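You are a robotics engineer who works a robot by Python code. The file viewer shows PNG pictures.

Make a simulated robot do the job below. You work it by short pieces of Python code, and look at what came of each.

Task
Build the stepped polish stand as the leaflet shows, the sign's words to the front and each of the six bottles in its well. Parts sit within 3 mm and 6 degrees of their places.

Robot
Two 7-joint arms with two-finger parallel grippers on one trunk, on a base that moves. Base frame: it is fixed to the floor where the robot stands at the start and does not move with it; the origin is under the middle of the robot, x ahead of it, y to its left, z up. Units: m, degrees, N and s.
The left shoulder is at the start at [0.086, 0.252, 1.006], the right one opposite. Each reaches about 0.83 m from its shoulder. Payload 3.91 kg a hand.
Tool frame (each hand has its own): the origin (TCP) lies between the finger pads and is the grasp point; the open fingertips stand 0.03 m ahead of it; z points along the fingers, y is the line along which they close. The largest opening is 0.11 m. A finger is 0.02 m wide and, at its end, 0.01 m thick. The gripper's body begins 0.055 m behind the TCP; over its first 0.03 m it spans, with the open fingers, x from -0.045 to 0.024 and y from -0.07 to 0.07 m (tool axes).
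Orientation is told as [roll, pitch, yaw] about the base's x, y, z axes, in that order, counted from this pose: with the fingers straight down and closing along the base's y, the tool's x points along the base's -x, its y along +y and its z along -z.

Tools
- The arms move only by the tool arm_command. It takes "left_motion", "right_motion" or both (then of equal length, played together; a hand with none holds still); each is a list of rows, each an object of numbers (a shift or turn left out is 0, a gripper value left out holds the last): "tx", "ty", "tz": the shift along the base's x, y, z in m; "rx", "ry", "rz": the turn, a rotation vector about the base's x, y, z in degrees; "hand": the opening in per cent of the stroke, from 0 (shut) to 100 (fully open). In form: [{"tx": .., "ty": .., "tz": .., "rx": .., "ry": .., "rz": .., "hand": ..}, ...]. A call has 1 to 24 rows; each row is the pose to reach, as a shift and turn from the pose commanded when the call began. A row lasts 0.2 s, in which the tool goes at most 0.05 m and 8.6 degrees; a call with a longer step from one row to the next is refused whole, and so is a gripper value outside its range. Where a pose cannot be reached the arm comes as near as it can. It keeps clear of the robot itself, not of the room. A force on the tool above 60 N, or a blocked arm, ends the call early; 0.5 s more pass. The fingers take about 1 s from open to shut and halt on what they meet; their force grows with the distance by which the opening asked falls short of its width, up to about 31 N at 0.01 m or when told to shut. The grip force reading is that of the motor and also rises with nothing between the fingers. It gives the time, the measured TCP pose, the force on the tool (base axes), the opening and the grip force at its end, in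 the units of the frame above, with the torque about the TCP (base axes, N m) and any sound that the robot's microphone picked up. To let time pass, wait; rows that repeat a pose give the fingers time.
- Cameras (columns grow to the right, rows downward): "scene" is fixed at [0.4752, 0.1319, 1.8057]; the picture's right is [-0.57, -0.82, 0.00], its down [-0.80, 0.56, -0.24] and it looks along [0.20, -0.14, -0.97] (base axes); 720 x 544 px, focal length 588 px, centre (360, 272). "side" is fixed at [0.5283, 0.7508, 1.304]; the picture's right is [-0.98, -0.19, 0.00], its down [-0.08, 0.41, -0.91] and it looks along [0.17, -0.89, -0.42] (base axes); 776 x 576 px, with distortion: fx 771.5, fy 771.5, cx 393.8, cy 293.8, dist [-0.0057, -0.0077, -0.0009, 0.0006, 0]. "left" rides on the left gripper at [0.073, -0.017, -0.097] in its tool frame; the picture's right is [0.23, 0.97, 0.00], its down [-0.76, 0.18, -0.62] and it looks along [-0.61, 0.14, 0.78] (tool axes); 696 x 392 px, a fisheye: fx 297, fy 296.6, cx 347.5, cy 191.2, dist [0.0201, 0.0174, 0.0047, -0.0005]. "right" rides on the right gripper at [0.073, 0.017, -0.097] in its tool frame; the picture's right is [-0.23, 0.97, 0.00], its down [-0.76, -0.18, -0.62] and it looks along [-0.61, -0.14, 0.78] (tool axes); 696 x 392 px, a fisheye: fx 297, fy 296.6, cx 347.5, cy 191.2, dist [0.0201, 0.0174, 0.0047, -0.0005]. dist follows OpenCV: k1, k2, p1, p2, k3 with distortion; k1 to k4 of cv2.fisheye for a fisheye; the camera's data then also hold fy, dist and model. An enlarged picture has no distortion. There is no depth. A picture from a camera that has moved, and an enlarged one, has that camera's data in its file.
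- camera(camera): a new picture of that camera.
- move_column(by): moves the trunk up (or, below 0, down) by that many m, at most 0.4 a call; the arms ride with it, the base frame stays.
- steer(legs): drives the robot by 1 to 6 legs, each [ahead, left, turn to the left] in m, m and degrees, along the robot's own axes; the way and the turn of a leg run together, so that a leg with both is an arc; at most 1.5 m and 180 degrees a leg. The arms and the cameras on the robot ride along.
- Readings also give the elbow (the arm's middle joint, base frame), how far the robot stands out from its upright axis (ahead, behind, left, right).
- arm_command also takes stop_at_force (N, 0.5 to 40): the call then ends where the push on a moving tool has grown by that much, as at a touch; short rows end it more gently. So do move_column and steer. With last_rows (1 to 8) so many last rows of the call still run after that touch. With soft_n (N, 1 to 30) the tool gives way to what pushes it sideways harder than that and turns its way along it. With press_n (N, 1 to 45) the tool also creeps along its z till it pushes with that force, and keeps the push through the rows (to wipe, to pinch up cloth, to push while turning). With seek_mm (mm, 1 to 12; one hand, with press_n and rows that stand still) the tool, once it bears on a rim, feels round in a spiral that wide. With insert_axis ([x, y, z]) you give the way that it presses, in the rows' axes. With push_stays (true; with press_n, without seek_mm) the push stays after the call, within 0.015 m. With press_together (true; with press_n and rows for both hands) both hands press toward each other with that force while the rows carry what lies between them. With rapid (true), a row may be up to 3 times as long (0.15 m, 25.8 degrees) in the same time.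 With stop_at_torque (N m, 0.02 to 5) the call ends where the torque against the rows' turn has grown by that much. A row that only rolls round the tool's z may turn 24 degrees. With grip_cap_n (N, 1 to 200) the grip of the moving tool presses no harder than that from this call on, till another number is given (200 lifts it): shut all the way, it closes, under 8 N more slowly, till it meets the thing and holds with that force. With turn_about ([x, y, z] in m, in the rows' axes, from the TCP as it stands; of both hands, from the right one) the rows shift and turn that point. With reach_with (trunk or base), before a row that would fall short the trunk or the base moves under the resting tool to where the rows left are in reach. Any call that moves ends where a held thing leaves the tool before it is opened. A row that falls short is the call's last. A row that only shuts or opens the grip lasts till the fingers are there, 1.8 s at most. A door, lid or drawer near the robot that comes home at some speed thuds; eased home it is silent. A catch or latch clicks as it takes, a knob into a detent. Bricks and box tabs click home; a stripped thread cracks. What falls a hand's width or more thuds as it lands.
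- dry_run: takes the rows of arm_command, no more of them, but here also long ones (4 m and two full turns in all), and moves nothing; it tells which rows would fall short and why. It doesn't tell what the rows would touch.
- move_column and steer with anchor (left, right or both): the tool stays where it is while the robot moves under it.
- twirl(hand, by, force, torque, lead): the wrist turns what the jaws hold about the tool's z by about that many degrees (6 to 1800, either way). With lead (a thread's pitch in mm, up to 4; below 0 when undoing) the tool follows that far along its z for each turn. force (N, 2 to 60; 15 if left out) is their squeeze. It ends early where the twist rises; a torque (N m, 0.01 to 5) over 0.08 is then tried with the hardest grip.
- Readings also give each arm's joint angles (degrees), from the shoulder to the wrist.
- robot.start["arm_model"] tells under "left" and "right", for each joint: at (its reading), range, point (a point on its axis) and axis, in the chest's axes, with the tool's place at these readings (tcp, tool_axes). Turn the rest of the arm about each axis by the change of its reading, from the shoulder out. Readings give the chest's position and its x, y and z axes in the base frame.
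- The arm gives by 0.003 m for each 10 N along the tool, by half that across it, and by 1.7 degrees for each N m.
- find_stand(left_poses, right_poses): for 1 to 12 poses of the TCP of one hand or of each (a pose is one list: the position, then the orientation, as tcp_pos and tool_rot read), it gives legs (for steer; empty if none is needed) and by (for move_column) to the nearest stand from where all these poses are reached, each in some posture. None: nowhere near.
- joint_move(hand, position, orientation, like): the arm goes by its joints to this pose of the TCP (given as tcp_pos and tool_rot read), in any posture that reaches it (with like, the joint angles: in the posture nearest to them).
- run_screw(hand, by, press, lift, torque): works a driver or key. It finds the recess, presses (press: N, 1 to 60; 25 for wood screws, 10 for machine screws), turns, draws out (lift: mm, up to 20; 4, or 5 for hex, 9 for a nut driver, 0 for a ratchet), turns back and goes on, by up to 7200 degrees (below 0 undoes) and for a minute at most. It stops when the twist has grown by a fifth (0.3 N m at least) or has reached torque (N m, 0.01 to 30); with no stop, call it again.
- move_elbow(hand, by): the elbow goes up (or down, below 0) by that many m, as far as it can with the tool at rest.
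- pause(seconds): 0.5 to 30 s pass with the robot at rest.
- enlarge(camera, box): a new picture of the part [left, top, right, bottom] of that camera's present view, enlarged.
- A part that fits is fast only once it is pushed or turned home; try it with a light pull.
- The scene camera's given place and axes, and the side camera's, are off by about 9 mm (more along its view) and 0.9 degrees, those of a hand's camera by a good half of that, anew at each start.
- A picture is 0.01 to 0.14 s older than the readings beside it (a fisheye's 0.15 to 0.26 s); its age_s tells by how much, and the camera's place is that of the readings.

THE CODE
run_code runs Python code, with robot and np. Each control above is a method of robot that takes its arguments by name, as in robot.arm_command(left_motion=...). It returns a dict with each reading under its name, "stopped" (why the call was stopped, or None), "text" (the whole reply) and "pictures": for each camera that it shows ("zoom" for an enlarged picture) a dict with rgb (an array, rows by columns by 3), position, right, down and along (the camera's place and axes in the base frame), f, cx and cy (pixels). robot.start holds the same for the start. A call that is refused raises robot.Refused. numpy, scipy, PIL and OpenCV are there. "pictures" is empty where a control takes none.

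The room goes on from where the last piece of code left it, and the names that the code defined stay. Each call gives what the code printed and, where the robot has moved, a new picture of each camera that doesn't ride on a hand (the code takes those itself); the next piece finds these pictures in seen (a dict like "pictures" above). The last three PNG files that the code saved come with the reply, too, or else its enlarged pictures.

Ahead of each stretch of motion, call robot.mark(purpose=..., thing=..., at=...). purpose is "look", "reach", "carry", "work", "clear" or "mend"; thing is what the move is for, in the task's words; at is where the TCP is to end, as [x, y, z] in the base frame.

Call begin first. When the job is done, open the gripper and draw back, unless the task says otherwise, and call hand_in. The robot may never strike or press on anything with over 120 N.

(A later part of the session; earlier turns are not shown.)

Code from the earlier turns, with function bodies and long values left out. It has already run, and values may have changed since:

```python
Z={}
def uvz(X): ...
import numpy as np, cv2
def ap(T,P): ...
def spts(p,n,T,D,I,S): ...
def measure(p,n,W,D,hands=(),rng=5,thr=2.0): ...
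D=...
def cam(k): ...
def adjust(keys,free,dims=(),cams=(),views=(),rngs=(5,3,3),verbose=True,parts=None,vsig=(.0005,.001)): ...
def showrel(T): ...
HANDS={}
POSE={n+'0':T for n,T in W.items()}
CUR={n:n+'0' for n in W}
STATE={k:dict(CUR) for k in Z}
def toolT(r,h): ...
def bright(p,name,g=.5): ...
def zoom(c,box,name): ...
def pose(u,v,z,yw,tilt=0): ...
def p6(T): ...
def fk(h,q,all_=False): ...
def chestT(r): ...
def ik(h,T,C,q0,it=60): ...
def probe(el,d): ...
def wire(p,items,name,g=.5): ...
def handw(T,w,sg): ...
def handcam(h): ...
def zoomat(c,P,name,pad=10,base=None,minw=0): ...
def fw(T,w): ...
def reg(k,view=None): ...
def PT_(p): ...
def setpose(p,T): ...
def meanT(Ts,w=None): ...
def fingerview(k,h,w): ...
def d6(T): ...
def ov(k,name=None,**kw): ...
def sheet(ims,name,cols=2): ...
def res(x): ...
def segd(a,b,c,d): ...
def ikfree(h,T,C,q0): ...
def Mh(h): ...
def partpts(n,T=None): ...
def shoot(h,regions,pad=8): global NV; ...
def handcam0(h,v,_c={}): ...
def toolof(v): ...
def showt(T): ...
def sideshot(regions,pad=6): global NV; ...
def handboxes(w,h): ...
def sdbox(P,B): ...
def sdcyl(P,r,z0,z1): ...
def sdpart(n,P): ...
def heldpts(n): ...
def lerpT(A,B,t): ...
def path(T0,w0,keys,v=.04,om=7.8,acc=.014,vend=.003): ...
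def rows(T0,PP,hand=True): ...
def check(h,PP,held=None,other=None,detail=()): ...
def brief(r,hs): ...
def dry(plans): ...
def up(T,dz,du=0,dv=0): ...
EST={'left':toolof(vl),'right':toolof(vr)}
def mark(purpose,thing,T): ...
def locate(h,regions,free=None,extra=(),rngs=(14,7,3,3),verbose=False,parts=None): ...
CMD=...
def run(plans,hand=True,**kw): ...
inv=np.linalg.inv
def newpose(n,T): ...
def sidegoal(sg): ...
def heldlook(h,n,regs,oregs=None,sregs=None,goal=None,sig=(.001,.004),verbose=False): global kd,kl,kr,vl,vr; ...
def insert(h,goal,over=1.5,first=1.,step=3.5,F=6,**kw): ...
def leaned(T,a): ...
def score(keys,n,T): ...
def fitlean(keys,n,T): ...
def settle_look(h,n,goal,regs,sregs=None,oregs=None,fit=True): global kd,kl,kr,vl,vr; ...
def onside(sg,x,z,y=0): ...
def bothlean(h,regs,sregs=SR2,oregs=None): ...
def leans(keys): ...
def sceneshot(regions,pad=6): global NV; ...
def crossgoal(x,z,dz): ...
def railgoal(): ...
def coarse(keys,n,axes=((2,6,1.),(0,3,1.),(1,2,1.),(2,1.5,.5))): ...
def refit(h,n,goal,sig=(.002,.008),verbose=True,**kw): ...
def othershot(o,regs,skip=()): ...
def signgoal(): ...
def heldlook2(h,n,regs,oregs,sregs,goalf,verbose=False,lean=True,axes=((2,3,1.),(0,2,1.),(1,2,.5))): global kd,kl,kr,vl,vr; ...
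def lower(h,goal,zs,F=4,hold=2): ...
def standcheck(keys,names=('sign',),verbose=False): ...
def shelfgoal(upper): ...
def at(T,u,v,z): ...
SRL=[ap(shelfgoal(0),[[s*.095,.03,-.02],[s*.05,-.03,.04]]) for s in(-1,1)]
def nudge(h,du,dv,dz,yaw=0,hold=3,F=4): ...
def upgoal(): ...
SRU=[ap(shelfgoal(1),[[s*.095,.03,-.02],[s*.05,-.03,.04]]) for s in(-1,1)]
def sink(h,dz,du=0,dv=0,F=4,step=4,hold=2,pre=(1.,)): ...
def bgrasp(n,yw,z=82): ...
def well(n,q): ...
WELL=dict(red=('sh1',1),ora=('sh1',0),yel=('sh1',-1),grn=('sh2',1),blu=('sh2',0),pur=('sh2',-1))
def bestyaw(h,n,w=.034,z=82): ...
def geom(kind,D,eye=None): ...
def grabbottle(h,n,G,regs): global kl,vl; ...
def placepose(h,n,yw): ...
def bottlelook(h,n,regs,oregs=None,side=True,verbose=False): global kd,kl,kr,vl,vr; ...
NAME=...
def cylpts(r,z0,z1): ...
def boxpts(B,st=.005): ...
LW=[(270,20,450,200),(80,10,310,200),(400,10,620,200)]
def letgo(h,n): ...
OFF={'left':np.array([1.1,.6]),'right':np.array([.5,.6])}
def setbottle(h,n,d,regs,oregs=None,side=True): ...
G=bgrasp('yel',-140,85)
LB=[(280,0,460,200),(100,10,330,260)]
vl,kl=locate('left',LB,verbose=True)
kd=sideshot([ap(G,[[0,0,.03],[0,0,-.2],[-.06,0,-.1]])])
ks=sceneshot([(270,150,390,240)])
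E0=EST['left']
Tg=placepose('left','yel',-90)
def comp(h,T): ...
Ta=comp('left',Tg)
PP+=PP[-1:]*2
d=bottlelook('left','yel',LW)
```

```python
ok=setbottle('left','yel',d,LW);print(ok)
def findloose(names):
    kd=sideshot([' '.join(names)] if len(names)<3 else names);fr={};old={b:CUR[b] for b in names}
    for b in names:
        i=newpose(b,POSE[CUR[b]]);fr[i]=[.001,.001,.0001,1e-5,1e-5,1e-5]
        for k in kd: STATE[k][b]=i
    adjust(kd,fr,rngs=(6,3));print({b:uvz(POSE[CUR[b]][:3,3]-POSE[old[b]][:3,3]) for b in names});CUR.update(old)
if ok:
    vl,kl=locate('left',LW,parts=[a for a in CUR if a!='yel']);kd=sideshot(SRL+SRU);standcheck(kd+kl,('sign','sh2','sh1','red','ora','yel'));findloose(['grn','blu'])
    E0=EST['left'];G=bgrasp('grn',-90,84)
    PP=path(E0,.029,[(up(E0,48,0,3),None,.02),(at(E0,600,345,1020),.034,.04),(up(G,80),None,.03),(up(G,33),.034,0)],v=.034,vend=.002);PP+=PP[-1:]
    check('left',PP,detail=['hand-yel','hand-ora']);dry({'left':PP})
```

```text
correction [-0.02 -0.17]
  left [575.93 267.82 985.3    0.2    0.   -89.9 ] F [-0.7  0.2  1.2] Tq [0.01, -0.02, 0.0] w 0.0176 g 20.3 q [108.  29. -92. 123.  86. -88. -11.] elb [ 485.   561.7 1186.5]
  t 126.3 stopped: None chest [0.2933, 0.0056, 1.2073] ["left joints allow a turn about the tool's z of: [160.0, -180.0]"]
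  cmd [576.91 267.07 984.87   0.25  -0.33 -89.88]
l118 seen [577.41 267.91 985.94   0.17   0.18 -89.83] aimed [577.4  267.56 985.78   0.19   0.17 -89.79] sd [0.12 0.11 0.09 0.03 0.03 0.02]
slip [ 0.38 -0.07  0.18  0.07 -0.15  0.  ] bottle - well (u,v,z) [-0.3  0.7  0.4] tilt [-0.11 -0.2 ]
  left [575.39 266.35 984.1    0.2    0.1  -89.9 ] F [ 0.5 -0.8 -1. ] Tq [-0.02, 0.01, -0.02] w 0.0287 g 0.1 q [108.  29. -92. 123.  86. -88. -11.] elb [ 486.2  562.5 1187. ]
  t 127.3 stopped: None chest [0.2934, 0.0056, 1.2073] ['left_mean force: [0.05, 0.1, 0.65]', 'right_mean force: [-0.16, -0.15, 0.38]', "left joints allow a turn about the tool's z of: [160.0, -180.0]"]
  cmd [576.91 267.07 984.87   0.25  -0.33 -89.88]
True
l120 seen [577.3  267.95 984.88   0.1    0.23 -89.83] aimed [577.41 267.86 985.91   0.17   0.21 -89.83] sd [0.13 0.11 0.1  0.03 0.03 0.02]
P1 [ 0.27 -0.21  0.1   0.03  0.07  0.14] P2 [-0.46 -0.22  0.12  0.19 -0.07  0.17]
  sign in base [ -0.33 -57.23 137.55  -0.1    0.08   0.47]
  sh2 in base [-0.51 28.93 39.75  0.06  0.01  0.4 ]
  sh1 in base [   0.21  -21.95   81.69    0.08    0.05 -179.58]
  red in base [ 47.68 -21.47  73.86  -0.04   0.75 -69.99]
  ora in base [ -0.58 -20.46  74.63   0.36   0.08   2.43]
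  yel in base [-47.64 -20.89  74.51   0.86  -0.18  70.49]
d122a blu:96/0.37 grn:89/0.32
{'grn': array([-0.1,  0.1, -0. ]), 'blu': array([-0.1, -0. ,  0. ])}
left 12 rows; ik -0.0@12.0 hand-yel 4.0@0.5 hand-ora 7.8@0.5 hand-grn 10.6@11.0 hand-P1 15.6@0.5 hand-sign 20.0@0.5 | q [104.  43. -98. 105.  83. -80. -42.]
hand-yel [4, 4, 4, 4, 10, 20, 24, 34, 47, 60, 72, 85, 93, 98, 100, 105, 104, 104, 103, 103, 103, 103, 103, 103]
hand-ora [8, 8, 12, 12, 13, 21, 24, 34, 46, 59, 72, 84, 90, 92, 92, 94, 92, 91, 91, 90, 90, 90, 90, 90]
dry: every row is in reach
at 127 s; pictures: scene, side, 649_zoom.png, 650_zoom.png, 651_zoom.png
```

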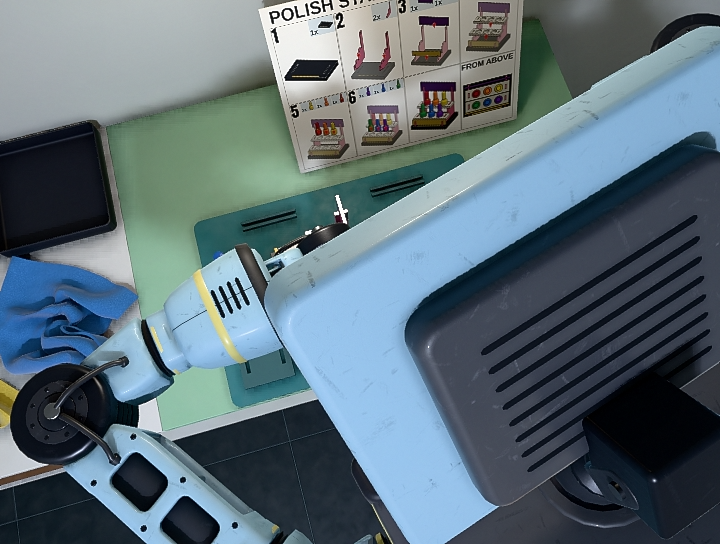

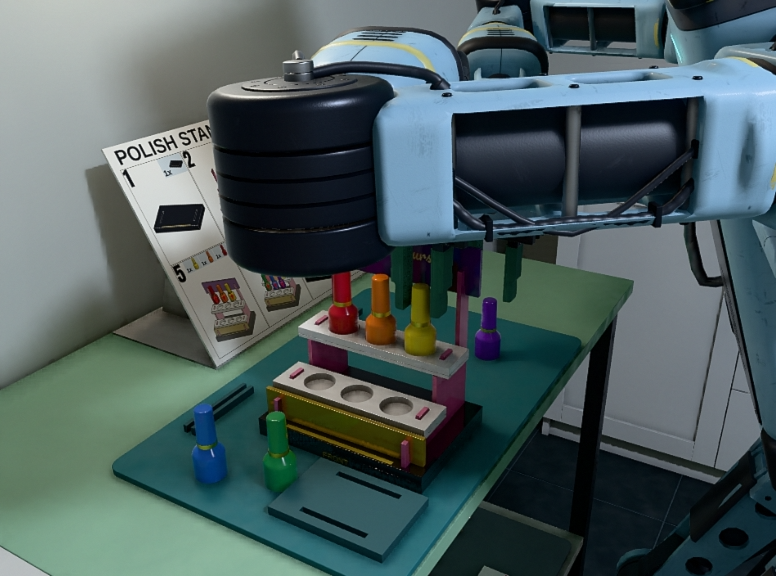

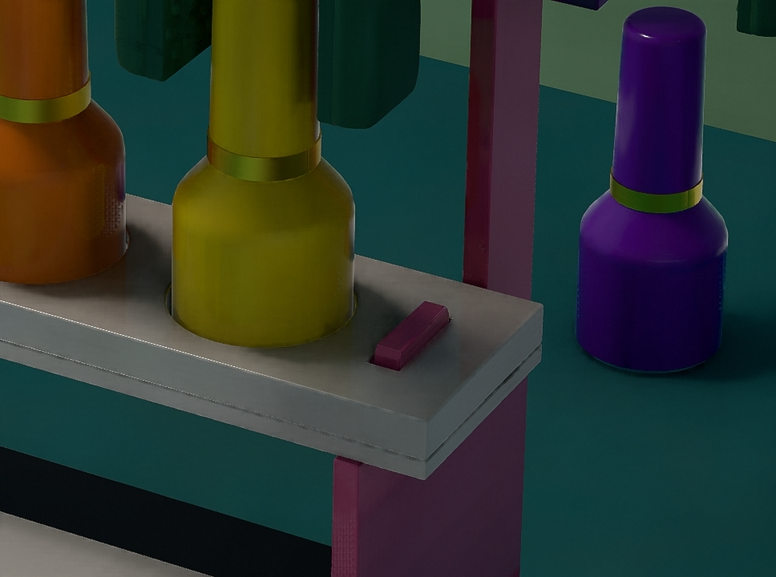

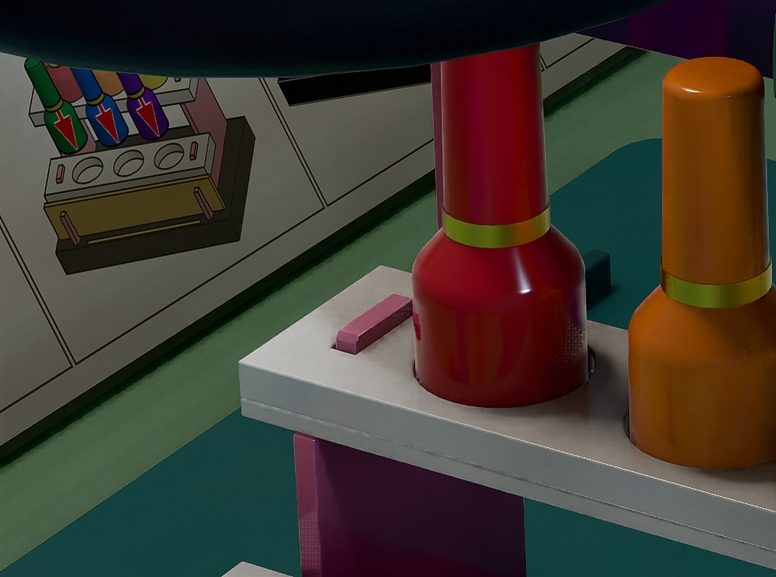

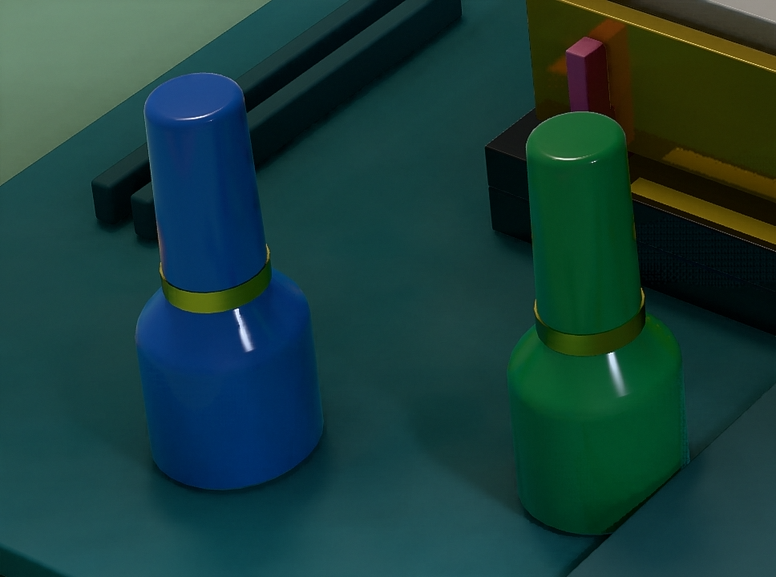

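```python
mark('reach','green bottle',G)
run({'left':PP})
def confirm(h,n,G,regs):
    global vl,kl
    old=CUR[n];i=newpose(n,POSE[old]);vl,kl=locate(h,regs,free={i:[.002,.002,.0001,1e-5,1e-5,1e-5]})
    p=cam(kl[0]);m=measure(p,n,{a:POSE[j] for a,j in STATE[kl[0]].items()},D,HANDS[kl[0]],3)
    rr=np.abs(((spts(p,n,POSE[i],D,m['I'],m['S'])-m['q'])*m['n']).sum(1)) if m else np.array([9.]);dd=uvz(POSE[i][:3,3]-POSE[old][:3,3])
    print(n,'edges',len(rr),np.median(rr).round(2),'moved',dd,'tool in grasp',showrel(inv(G)@EST[h]));CUR[n]=old
    return len(rr)>35 and np.median(rr)<1.2 and np.abs(dd).max()<1.5
if confirm('left','grn',G,LB):
    resid=uvz(EST['left'][:3,3]-CMD['left'][:3,3])[:2]-OFF['left'];EST['left']=up(EST['left'],0,*(-.5*resid))
    grabbottle('left','grn',up(G,0,.3),LB)
    E0=EST['left'];Tg=placepose('left','grn',-90);Ta=comp('left',Tg);print(showt(Tg))
    PP=path(E0,0,[(up(E0,88,3),None,.03),(up(Ta,34),None,.016),(up(Ta,12),None,0)],v=.03,acc=.012,vend=.002);PP+=PP[-1:]*2
    check('left',PP+[(Tg,0)],'grn',detail=['held-rail','held-sh2','held-sh1']);dry({'left':PP})
ov(kl[0],'a.png')
```

```text
left [654.98 412.22 924.4    0.2   -0.3  -90.1 ] F [ 0.7  0.5 -0.5] Tq [0.0, -0.05, 0.01] w 0.0336 g 0.0 q [101.  43. -94. 105.  81. -82. -42.] elb [ 427.   619.7 1160.1]
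  t 129.8 stopped: None chest [0.2932, 0.0056, 1.2076] ["left joints allow a turn about the tool's z of: [130.0, -210.0]"]
  cmd [654.46 412.36 923.35   0.15  -0.55 -90.05]
l123 seen [655.87 414.09 924.     0.16  -0.15 -89.89] aimed [654.85 413.23 923.36   0.     0.   -90.  ] sd [0.34 0.27 0.14 0.07 0.08 0.03]
grn edges 60 0.43 moved [-0.1  0.  -0. ] tool in grasp [  0.86   1.02 -33.63  -0.16  -0.15  -0.11]
  left [653.49 412.53 891.2    0.    -0.3  -90.1 ] F [ 0.1 -0.2  0.2] Tq [0.04, -0.01, 0.02] w 0.0176 g 20.7 q [ 99.  42. -96. 103.  79. -78. -42.] elb [ 428.4  617.5 1146.1]
  t 131.4 stopped: None chest [0.2934, 0.0056, 1.2072] ["left joints allow a turn about the tool's z of: [130.0, -220.0]"]
  cmd [653.89 412.05 889.72  -0.01  -0.4  -90.16]
l124 seen [654.99 413.74 889.9   -0.02  -0.16 -89.92] aimed [655.15 413.23 890.36   0.     0.   -90.  ] sd [0.36 0.3  0.15 0.09 0.09 0.04]
bottle in tool [-0.31 -0.12 83.52] axis [-0.18 -0.01] moved [-0.03 -0.02  0.03  0.02  0.   -0.  ]
[671.96 318.21 942.6    0.     0.   -90.  ]
left 13 rows; held-sh2 -0.0@13.0 ik -0.0@13.0 held-rack 1.7@0.5 held-mat 2.1@0.5 held-rail 9.8@13.0 held-sh1 10.9@13.0 held-P2 11.7@13.0 hand-sh1 17.7@13.0 hand-red 17.7@13.0 held-red 18.8@12.5 hand-ora 20.3@13.0 hand-P2 24.1@13.0 held-base 32.1@13.0 | q [107.  29. -98. 102.  86. -81. -31.]
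held-rail [48, 48, 48, 48, 48, 48, 47, 49, 43, 40, 34, 33, 33, 32, 27, 24, 19, 15, 14, 13, 13, 13, 13, 13, 10, 10]
held-sh1 [113, 113, 112, 111, 108, 106, 104, 103, 92, 80, 67, 54, 40, 27, 20, 13, 12, 12, 12, 12, 12, 12, 12, 12, 11, 11]
held-sh2 [56, 56, 55, 55, 55, 55, 54, 54, 46, 40, 32, 27, 27, 27, 22, 17, 11, 6, 5, 4, 4, 4, 4, 4, 0, 0]
dry: every row is in reach
at 131 s; pictures: scene, side, a.png
```

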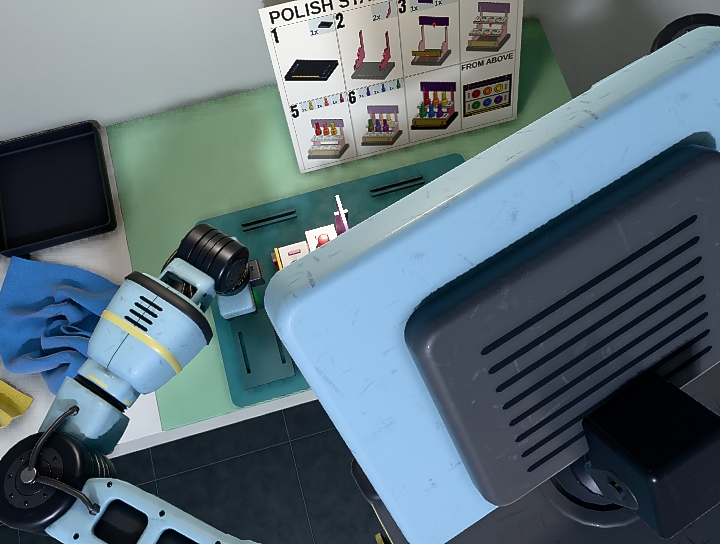

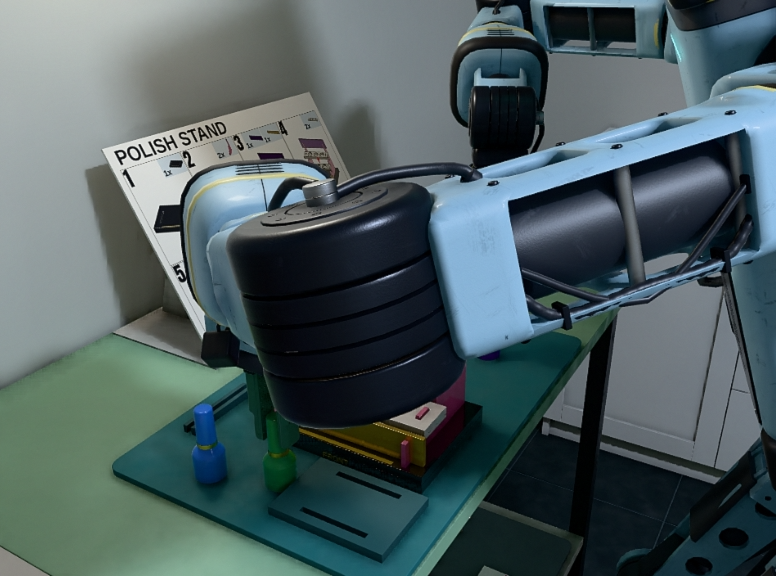

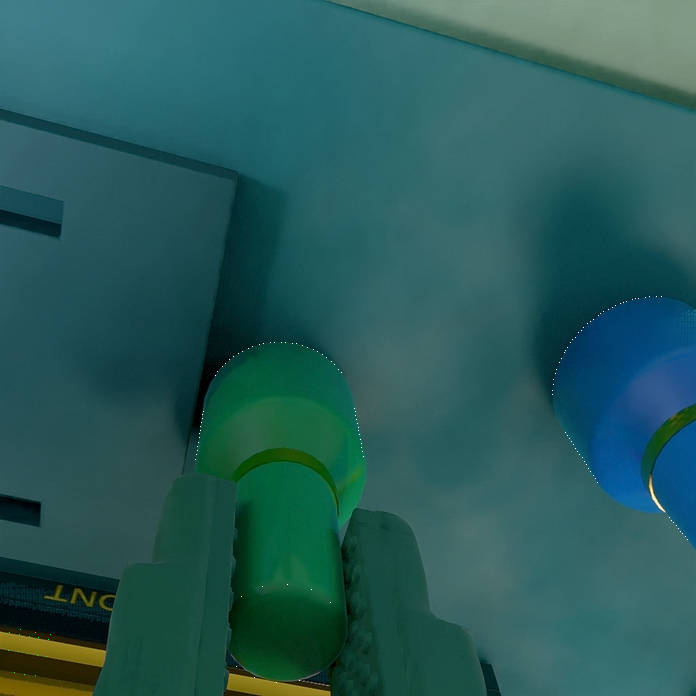

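```python
mark('carry','green bottle',Tg)
run({'left':PP},hand=False)
d=bottlelook('left','grn',LW)
sheet([ov(k) for k in(kl[0],kd[0])],'a.png')
```

```text
left [670.28 317.85 955.6    0.    -0.3  -90.1 ] F [ 1.6 -0.2 -0.5] Tq [0.02, 0.02, -0.02] w 0.0175 g 21.0 q [105.  30. -94. 103.  85. -85. -31.] elb [ 485.3  562.6 1171.8]
  t 133.9 stopped: None chest [0.2931, 0.0057, 1.2055] ['left_mean force: [-0.31, 0.0, -0.21]', 'right_mean force: [0.19, 0.06, 0.03]', "left joints allow a turn about the tool's z of: [140.0, -200.0]"]
  cmd [670.86 317.61 954.41   0.01  -0.24 -90.25]
l125 seen [671.86 318.76 954.06   0.06  -0.   -89.9 ] aimed [671.96 319.31 954.6    0.     0.   -90.  ] sd [0.19 0.13 0.09 0.04 0.04 0.03]
slip [ 0.01 -0.04 -0.06 -0.18  0.27 -0.  ] bottle - well (u,v,z) [ 0.   0.5 11.4] tilt [0.1  0.05]
at 134 s; pictures: scene, side, a.png
```

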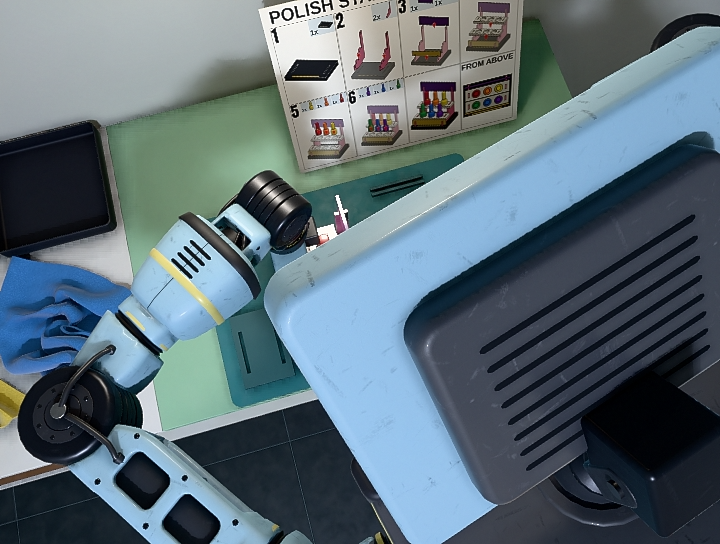

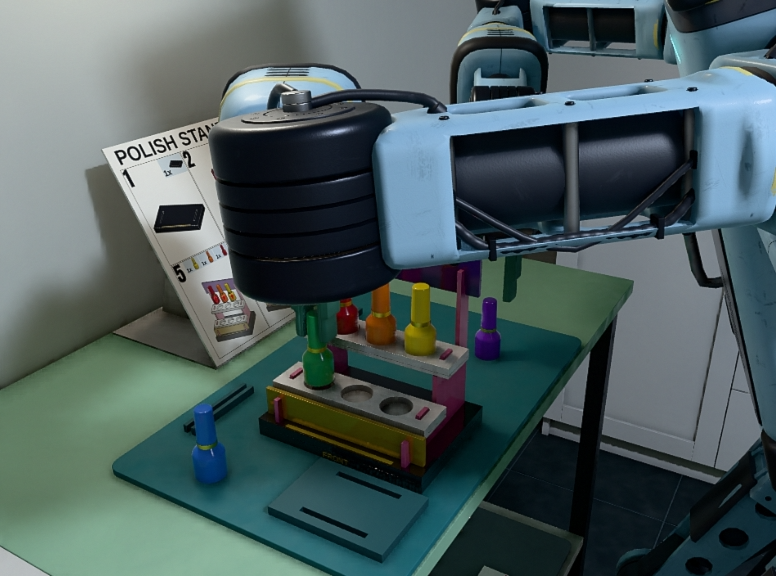

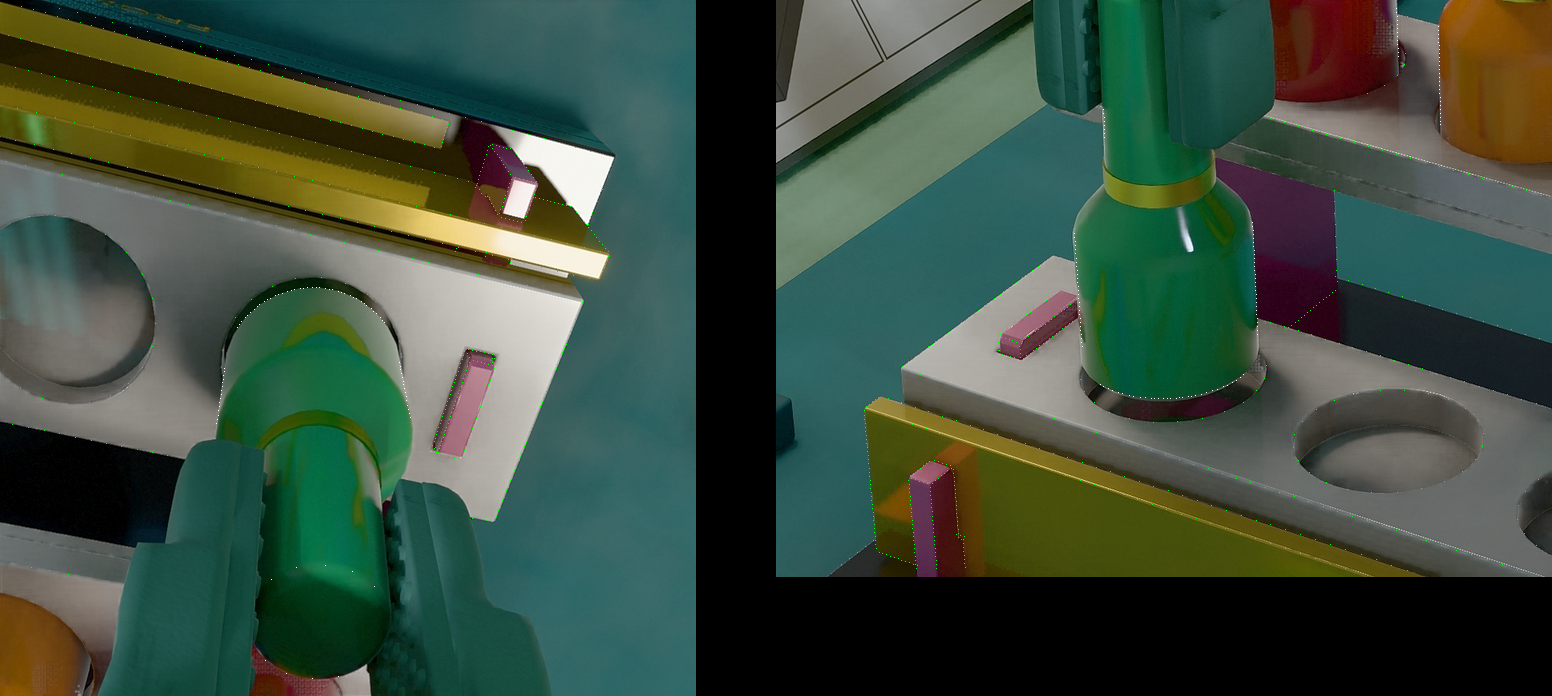

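```python
print(d)
ok=setbottle('left','grn',d,LW);print(ok)
import inspect
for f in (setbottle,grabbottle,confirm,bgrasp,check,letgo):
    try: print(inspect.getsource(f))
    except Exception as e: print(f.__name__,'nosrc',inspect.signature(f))
```

```text
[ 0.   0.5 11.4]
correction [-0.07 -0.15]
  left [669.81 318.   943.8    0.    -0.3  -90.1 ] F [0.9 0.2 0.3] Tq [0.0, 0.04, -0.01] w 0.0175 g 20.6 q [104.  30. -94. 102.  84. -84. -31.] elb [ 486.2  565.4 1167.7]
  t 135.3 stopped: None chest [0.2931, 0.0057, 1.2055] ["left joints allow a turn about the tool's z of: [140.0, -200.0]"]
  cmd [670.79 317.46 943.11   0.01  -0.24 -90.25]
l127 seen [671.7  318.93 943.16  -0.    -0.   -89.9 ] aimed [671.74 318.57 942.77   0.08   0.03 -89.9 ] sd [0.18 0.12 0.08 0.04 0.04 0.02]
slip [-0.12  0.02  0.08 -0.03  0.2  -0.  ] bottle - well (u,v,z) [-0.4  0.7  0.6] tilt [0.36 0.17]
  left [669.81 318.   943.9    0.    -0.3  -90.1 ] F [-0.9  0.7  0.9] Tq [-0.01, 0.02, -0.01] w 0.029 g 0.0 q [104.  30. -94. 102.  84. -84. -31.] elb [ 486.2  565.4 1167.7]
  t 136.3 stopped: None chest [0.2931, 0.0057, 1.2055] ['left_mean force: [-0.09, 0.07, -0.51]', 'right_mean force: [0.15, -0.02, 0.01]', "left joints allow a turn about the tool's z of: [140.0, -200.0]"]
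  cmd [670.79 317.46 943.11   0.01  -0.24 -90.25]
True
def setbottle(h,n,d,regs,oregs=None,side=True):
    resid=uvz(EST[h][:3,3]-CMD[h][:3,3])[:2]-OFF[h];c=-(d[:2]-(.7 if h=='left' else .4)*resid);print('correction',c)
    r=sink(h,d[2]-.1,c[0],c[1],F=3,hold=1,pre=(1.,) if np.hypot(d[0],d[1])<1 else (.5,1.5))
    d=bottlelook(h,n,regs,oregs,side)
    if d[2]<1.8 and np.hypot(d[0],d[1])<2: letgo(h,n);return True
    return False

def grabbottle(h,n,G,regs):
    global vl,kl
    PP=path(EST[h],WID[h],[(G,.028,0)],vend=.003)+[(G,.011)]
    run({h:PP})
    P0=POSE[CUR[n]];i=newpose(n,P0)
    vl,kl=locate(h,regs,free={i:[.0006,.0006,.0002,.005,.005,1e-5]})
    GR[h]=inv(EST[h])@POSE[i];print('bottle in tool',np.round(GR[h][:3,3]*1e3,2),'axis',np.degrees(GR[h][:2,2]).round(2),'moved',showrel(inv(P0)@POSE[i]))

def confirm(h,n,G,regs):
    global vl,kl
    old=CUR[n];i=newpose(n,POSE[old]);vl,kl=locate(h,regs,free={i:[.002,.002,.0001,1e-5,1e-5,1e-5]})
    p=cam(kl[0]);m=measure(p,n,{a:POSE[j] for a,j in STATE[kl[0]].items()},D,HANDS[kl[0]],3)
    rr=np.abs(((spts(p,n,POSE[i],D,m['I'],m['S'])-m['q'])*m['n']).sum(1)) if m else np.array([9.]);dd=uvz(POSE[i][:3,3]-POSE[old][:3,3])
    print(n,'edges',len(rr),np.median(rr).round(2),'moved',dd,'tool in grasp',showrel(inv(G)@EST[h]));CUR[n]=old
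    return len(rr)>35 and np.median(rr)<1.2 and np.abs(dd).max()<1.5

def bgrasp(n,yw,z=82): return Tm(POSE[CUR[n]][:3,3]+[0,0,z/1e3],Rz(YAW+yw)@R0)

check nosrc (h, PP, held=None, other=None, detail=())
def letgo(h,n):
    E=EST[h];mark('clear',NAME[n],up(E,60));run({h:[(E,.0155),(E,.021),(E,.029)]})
at 136 s; pictures: scene, side, 678_zoom.png, 679_zoom.png, 680_zoom.png
```

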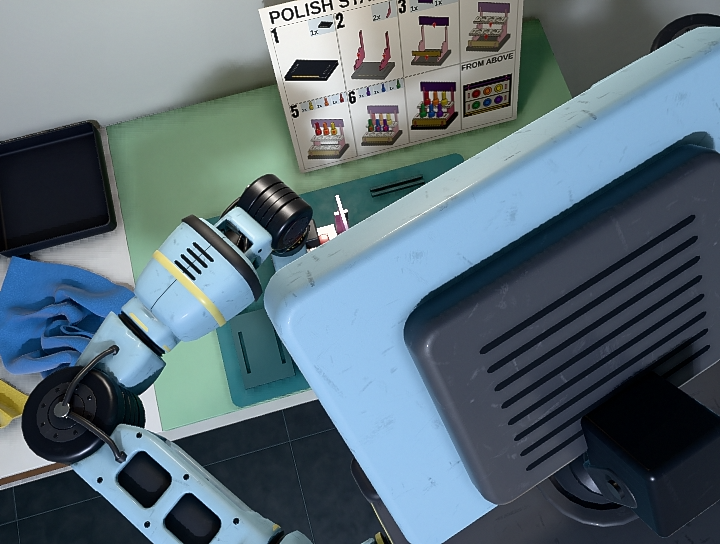

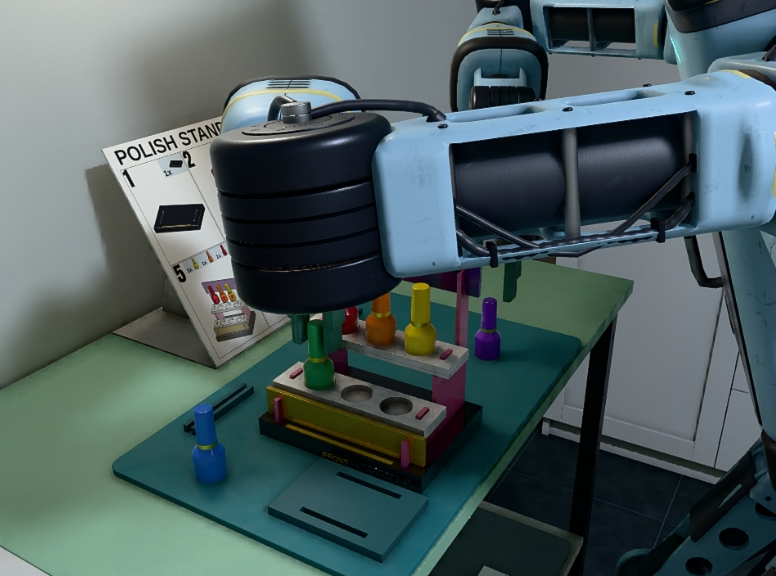

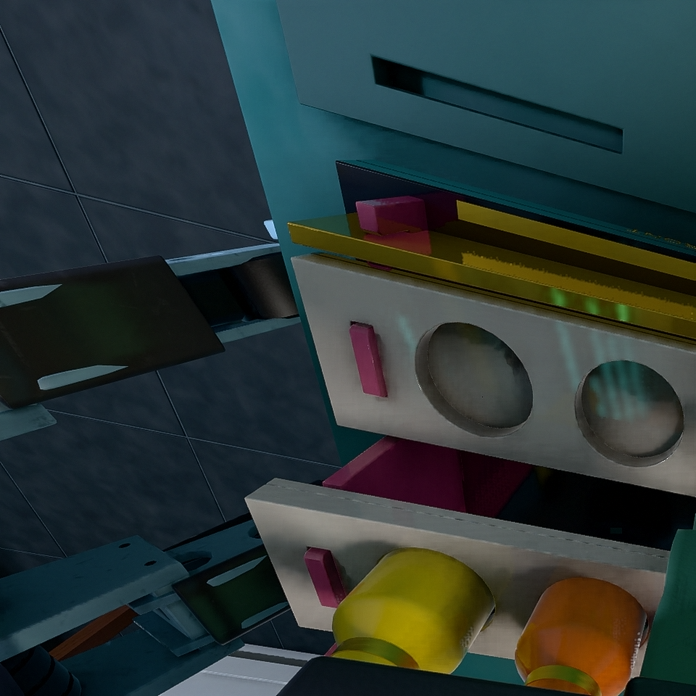

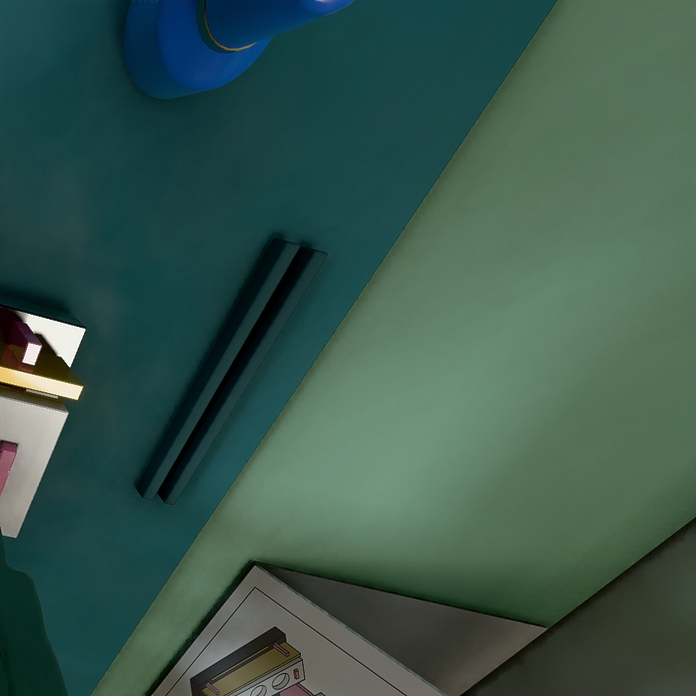

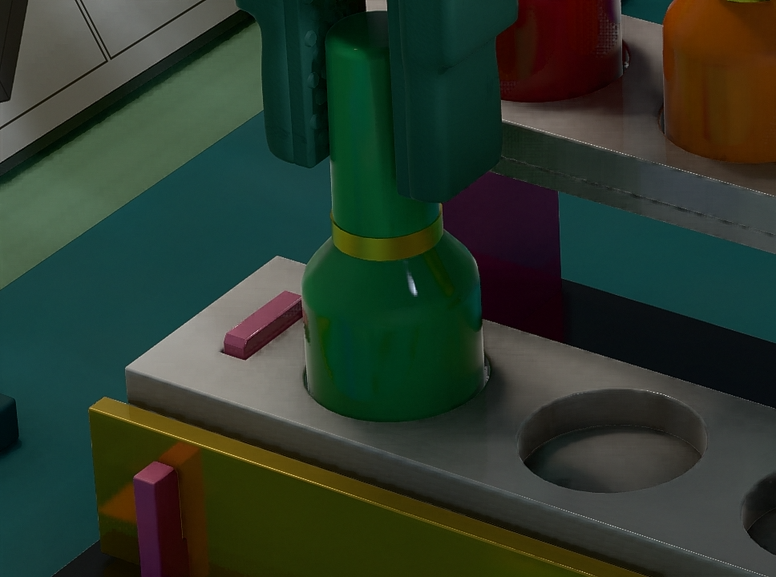

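```python
h='left';n='blu'
print(uvz(POSE[CUR['blu']][:3,3]),WELL)
E0=EST[h];G=bgrasp(n,-90,84)
print(uvz(E0[:3,3]),uvz(G[:3,3]))
PP=path(E0,.029,[(up(E0,48,0,3),None,.02),(up(G,90),.034,.035),(up(G,33),.034,0)],v=.034,vend=.002);PP+=PP[-1:]
print(len(PP));print([tuple(np.round(uvz(T[:3,3])).astype(int)) for T,w in PP])
check(h,PP);dry({h:PP})
r=robot.enlarge(camera='scene',box=[255,0,535,180])
```

```text
[724.3 438.2 806.3] {'red': ('sh1', 1), 'ora': ('sh1', 0), 'yel': ('sh1', -1), 'grn': ('sh2', 1), 'blu': ('sh2', 0), 'pur': ('sh2', -1)}
[671.7 318.9 943.2] [724.3 438.2 890.3]
11
[(np.int64(672), np.int64(319), np.int64(949)), (np.int64(672), np.int64(320), np.int64(967)), (np.int64(678), np.int64(335), np.int64(989)), (np.int64(690), np.int64(363), np.int64(987)), (np.int64(703), np.int64(391), np.int64(985)), (np.int64(715), np.int64(418), np.int64(981)), (np.int64(724), np.int64(437), np.int64(959)), (np.int64(724), np.int64(438), np.int64(937)), (np.int64(724), np.int64(438), np.int64(925)), (np.int64(724), np.int64(438), np.int64(923)), (np.int64(724), np.int64(438), np.int64(923))]
left 11 rows; ik -0.0@11.0 hand-grn 4.2@0.5 hand-blu 10.6@10.0 hand-sh1 19.6@0.5 hand-red 21.0@0.5 hand-ora 23.1@0.5 hand-P2 25.8@0.5 | q [104.  36. -96.  86.  86. -80. -54.]
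dry: every row is in reach
at 136 s; pictures: scene, side, 684_zoom.png
```

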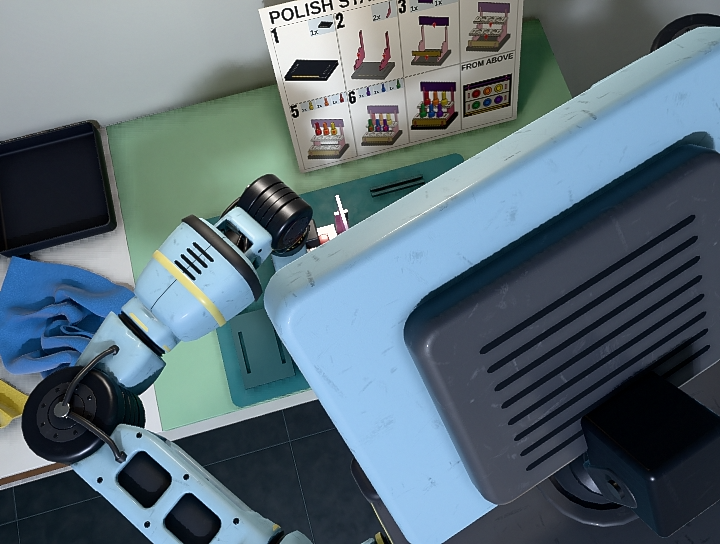

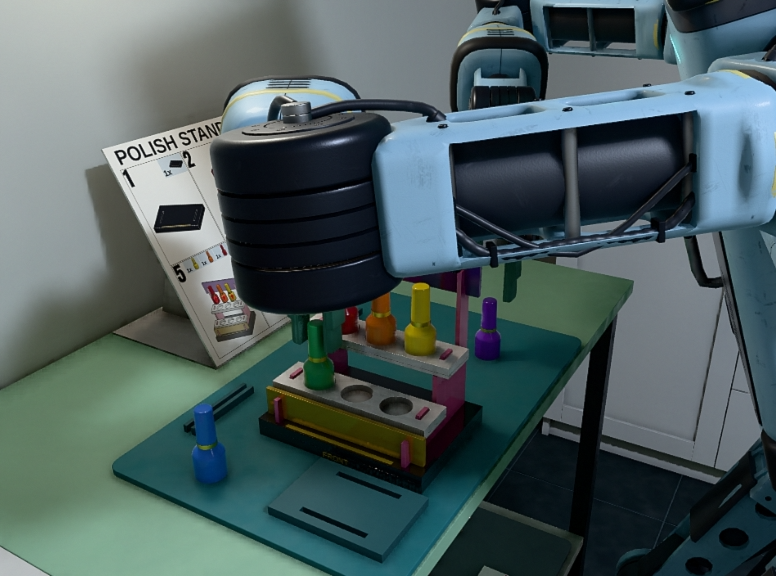

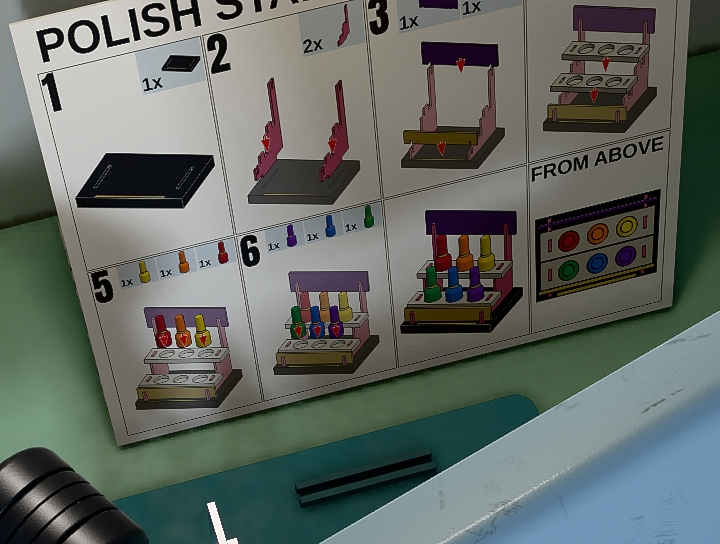

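```python
mark('reach',NAME[n],G);run({h:PP})
okc=confirm(h,n,G,LB)
if okc:
    resid=uvz(EST[h][:3,3]-CMD[h][:3,3])[:2]-OFF[h];EST[h]=up(EST[h],0,*(-.5*resid));grabbottle(h,n,G,LB)
    E0=EST[h];Tg=placepose(h,n,-90);Ta=comp(h,Tg)
    PP=path(E0,0,[(up(E0,88),None,.03),(up(Ta,34,0,62),None,.03),(up(Ta,34),None,.016),(up(Ta,12),None,0)],v=.03,acc=.012,vend=.002);PP+=PP[-1:]*2
    print([tuple(int(x) for x in np.round(uvz(T[:3,3]))) for T,w in PP])
    check(h,PP,n);dry({h:PP})
```

```text
left [722.66 437.09 922.2   -0.1   -0.1  -90.4 ] F [ 1.4 -0.4  0.5] Tq [0.01, 0.02, 0.02] w 0.0348 g 0.0 q [102.  36. -93.  86.  84. -82. -55.] elb [ 460.5  588.3 1159.6]
  t 138.6 stopped: None chest [0.2928, 0.0056, 1.2063] ["left joints allow a turn about the tool's z of: [110.0, -230.0]"]
  cmd [723.44 436.76 923.28   0.01  -0.26 -90.35]
l129 seen [723.54 438.74 923.31   0.02  -0.03 -90.4 ] aimed [724.34 438.19 923.33   0.     0.   -90.  ] sd [0.38 0.36 0.28 0.08 0.09 0.04]
blu edges 60 0.33 moved [-0.  -0.3 -0. ] tool in grasp [  0.56  -0.8  -32.98  -0.02  -0.03   0.4 ]
  left [722.68 438.8  888.6    0.1   -0.1  -89.7 ] F [-0.3 -0.7  0.3] Tq [-0.02, -0.03, 0.0] w 0.0175 g 20.3 q [ 99.  35. -95.  84.  83. -78. -55.] elb [ 459.6  587.3 1146. ]
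  t 140.2 stopped: None chest [0.2928, 0.0056, 1.2063] ["left joints allow a turn about the tool's z of: [110.0, -230.0]"]
  cmd [723.74 436.9  890.29  -0.01  -0.23 -89.95]
l130 seen [724.82 439.67 889.71   0.03  -0.05 -89.65] aimed [724.34 438.19 890.33   0.     0.   -90.  ] sd [0.55 0.39 0.49 0.1  0.1  0.05]
bottle in tool [-1.8  -0.23 83.37] axis [0.06 0.07] moved [ 0.16 -0.46  0.01 -0.08  0.08  0.  ]
[(725, 440, 896), (725, 440, 913), (725, 440, 943), (718, 436, 970), (694, 422, 977), (668, 408, 977), (643, 393, 977), (627, 369, 976), (625, 340, 976), (625, 323, 968), (625, 322, 956), (625, 322, 954), (625, 322, 954), (625, 322, 954)]
left 14 rows; ik -0.0@14.0 held-mat 2.2@0.5 held-sh2 4.4@14.0 held-rail 12.7@12.0 held-sh1 13.1@14.0 hand-grn 14.5@14.0 held-grn 14.5@14.0 held-ora 19.2@11.0 hand-sh1 26.3@14.0 hand-ora 27.6@12.0 hand-yel 31.5@12.0 hand-red 32.6@12.0 | q [108.  34. -98. 113.  85. -82. -25.]
dry: every row is in reach
at 140 s; pictures: scene, side, 690_zoom.png, 693_zoom.png, 695_zoom.png
```

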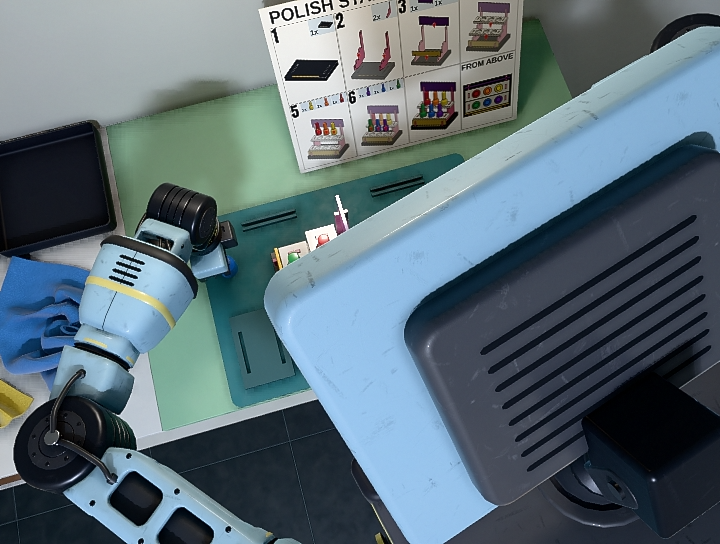

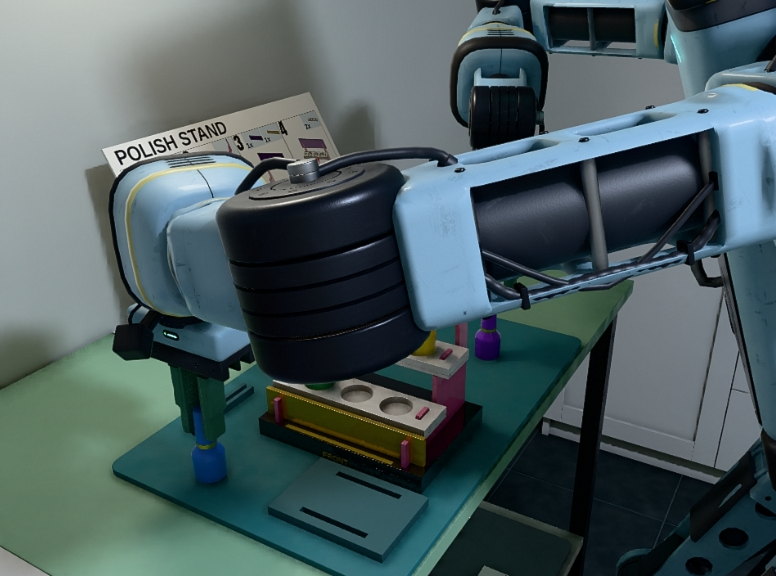

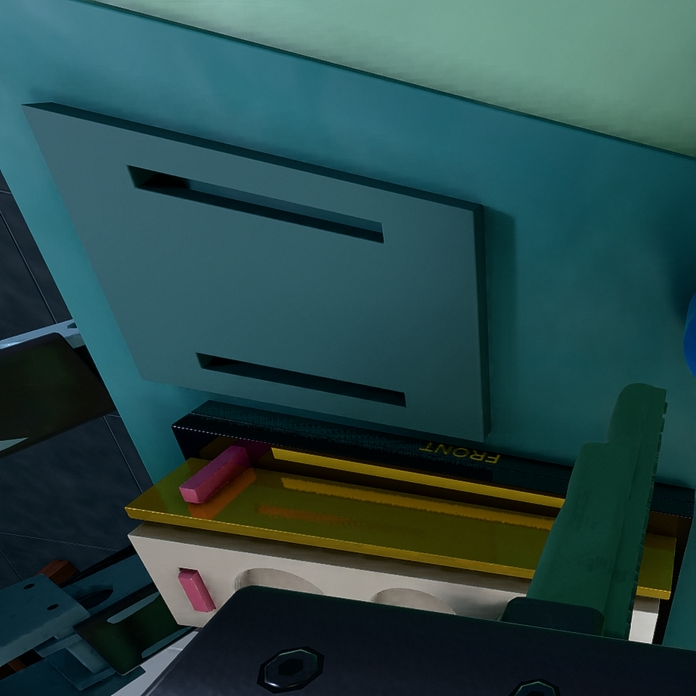

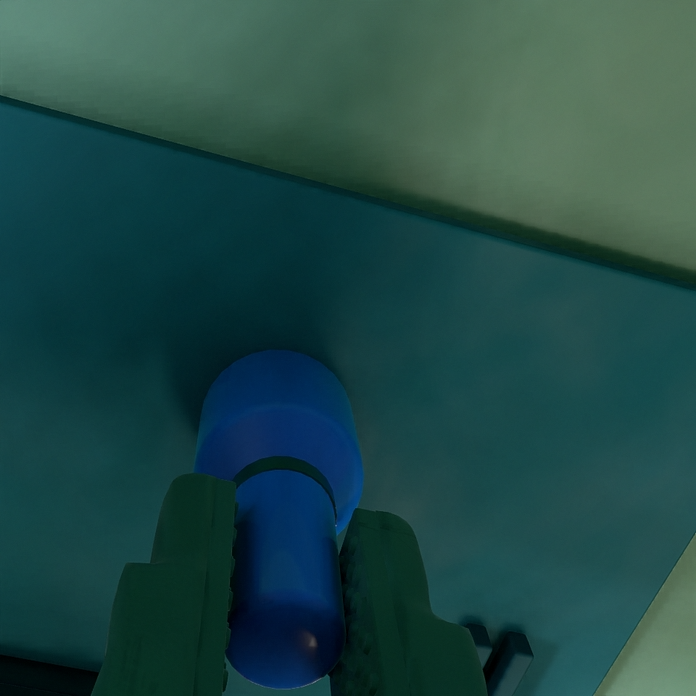

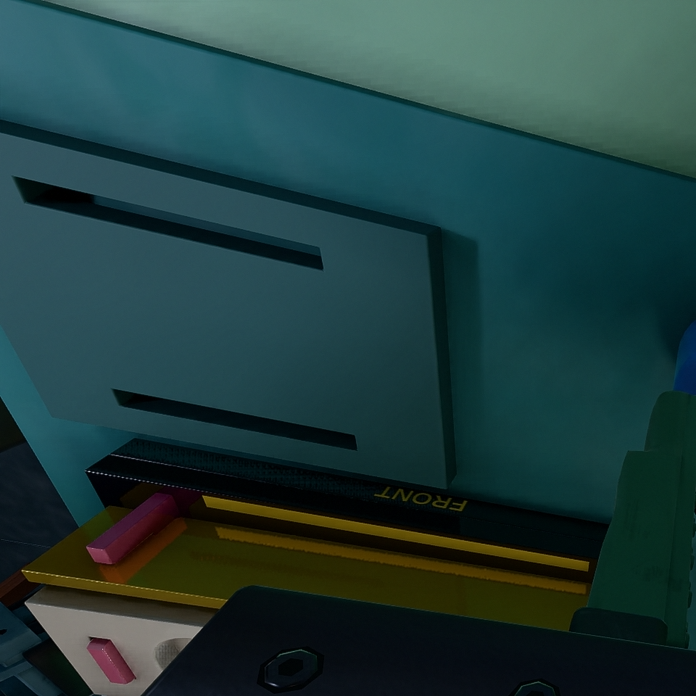

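```python
mark('carry',NAME[n],Tg);run({h:PP},hand=False);d=bottlelook(h,n,LW);print(d)
```

```text
left [622.09 318.97 954.    -0.2    0.2  -90.2 ] F [-0.4 -0.6 -0.7] Tq [0.0, -0.01, -0.01] w 0.0174 g 19.8 q [104.  34. -94. 114.  84. -86. -25.] elb [ 467.9  582.5 1171.8]
  t 143.1 stopped: None chest [0.2935, 0.0062, 1.2065] ['left_mean force: [0.46, -0.03, -0.14]', 'right_mean force: [-0.3, -0.36, 0.35]', "left joints allow a turn about the tool's z of: [140.0, -200.0]"]
  cmd [623.87 318.99 955.05  -0.04  -0.19 -90.3 ]
l131 seen [624.43 320.41 954.92  -0.29   0.28 -90.24] aimed [624.95 321.77 954.47   0.     0.   -90.  ] sd [0.17 0.14 0.08 0.04 0.04 0.02]
slip [-0.3  -0.18 -0.45  0.1   0.56  0.  ] bottle - well (u,v,z) [-1.2  1.  12. ] tilt [ 0.91 -0.15]
[-1.2  1.  12. ]
at 143 s; pictures: scene, side, 702_zoom.png, 703_zoom.png, 704_zoom.png
```

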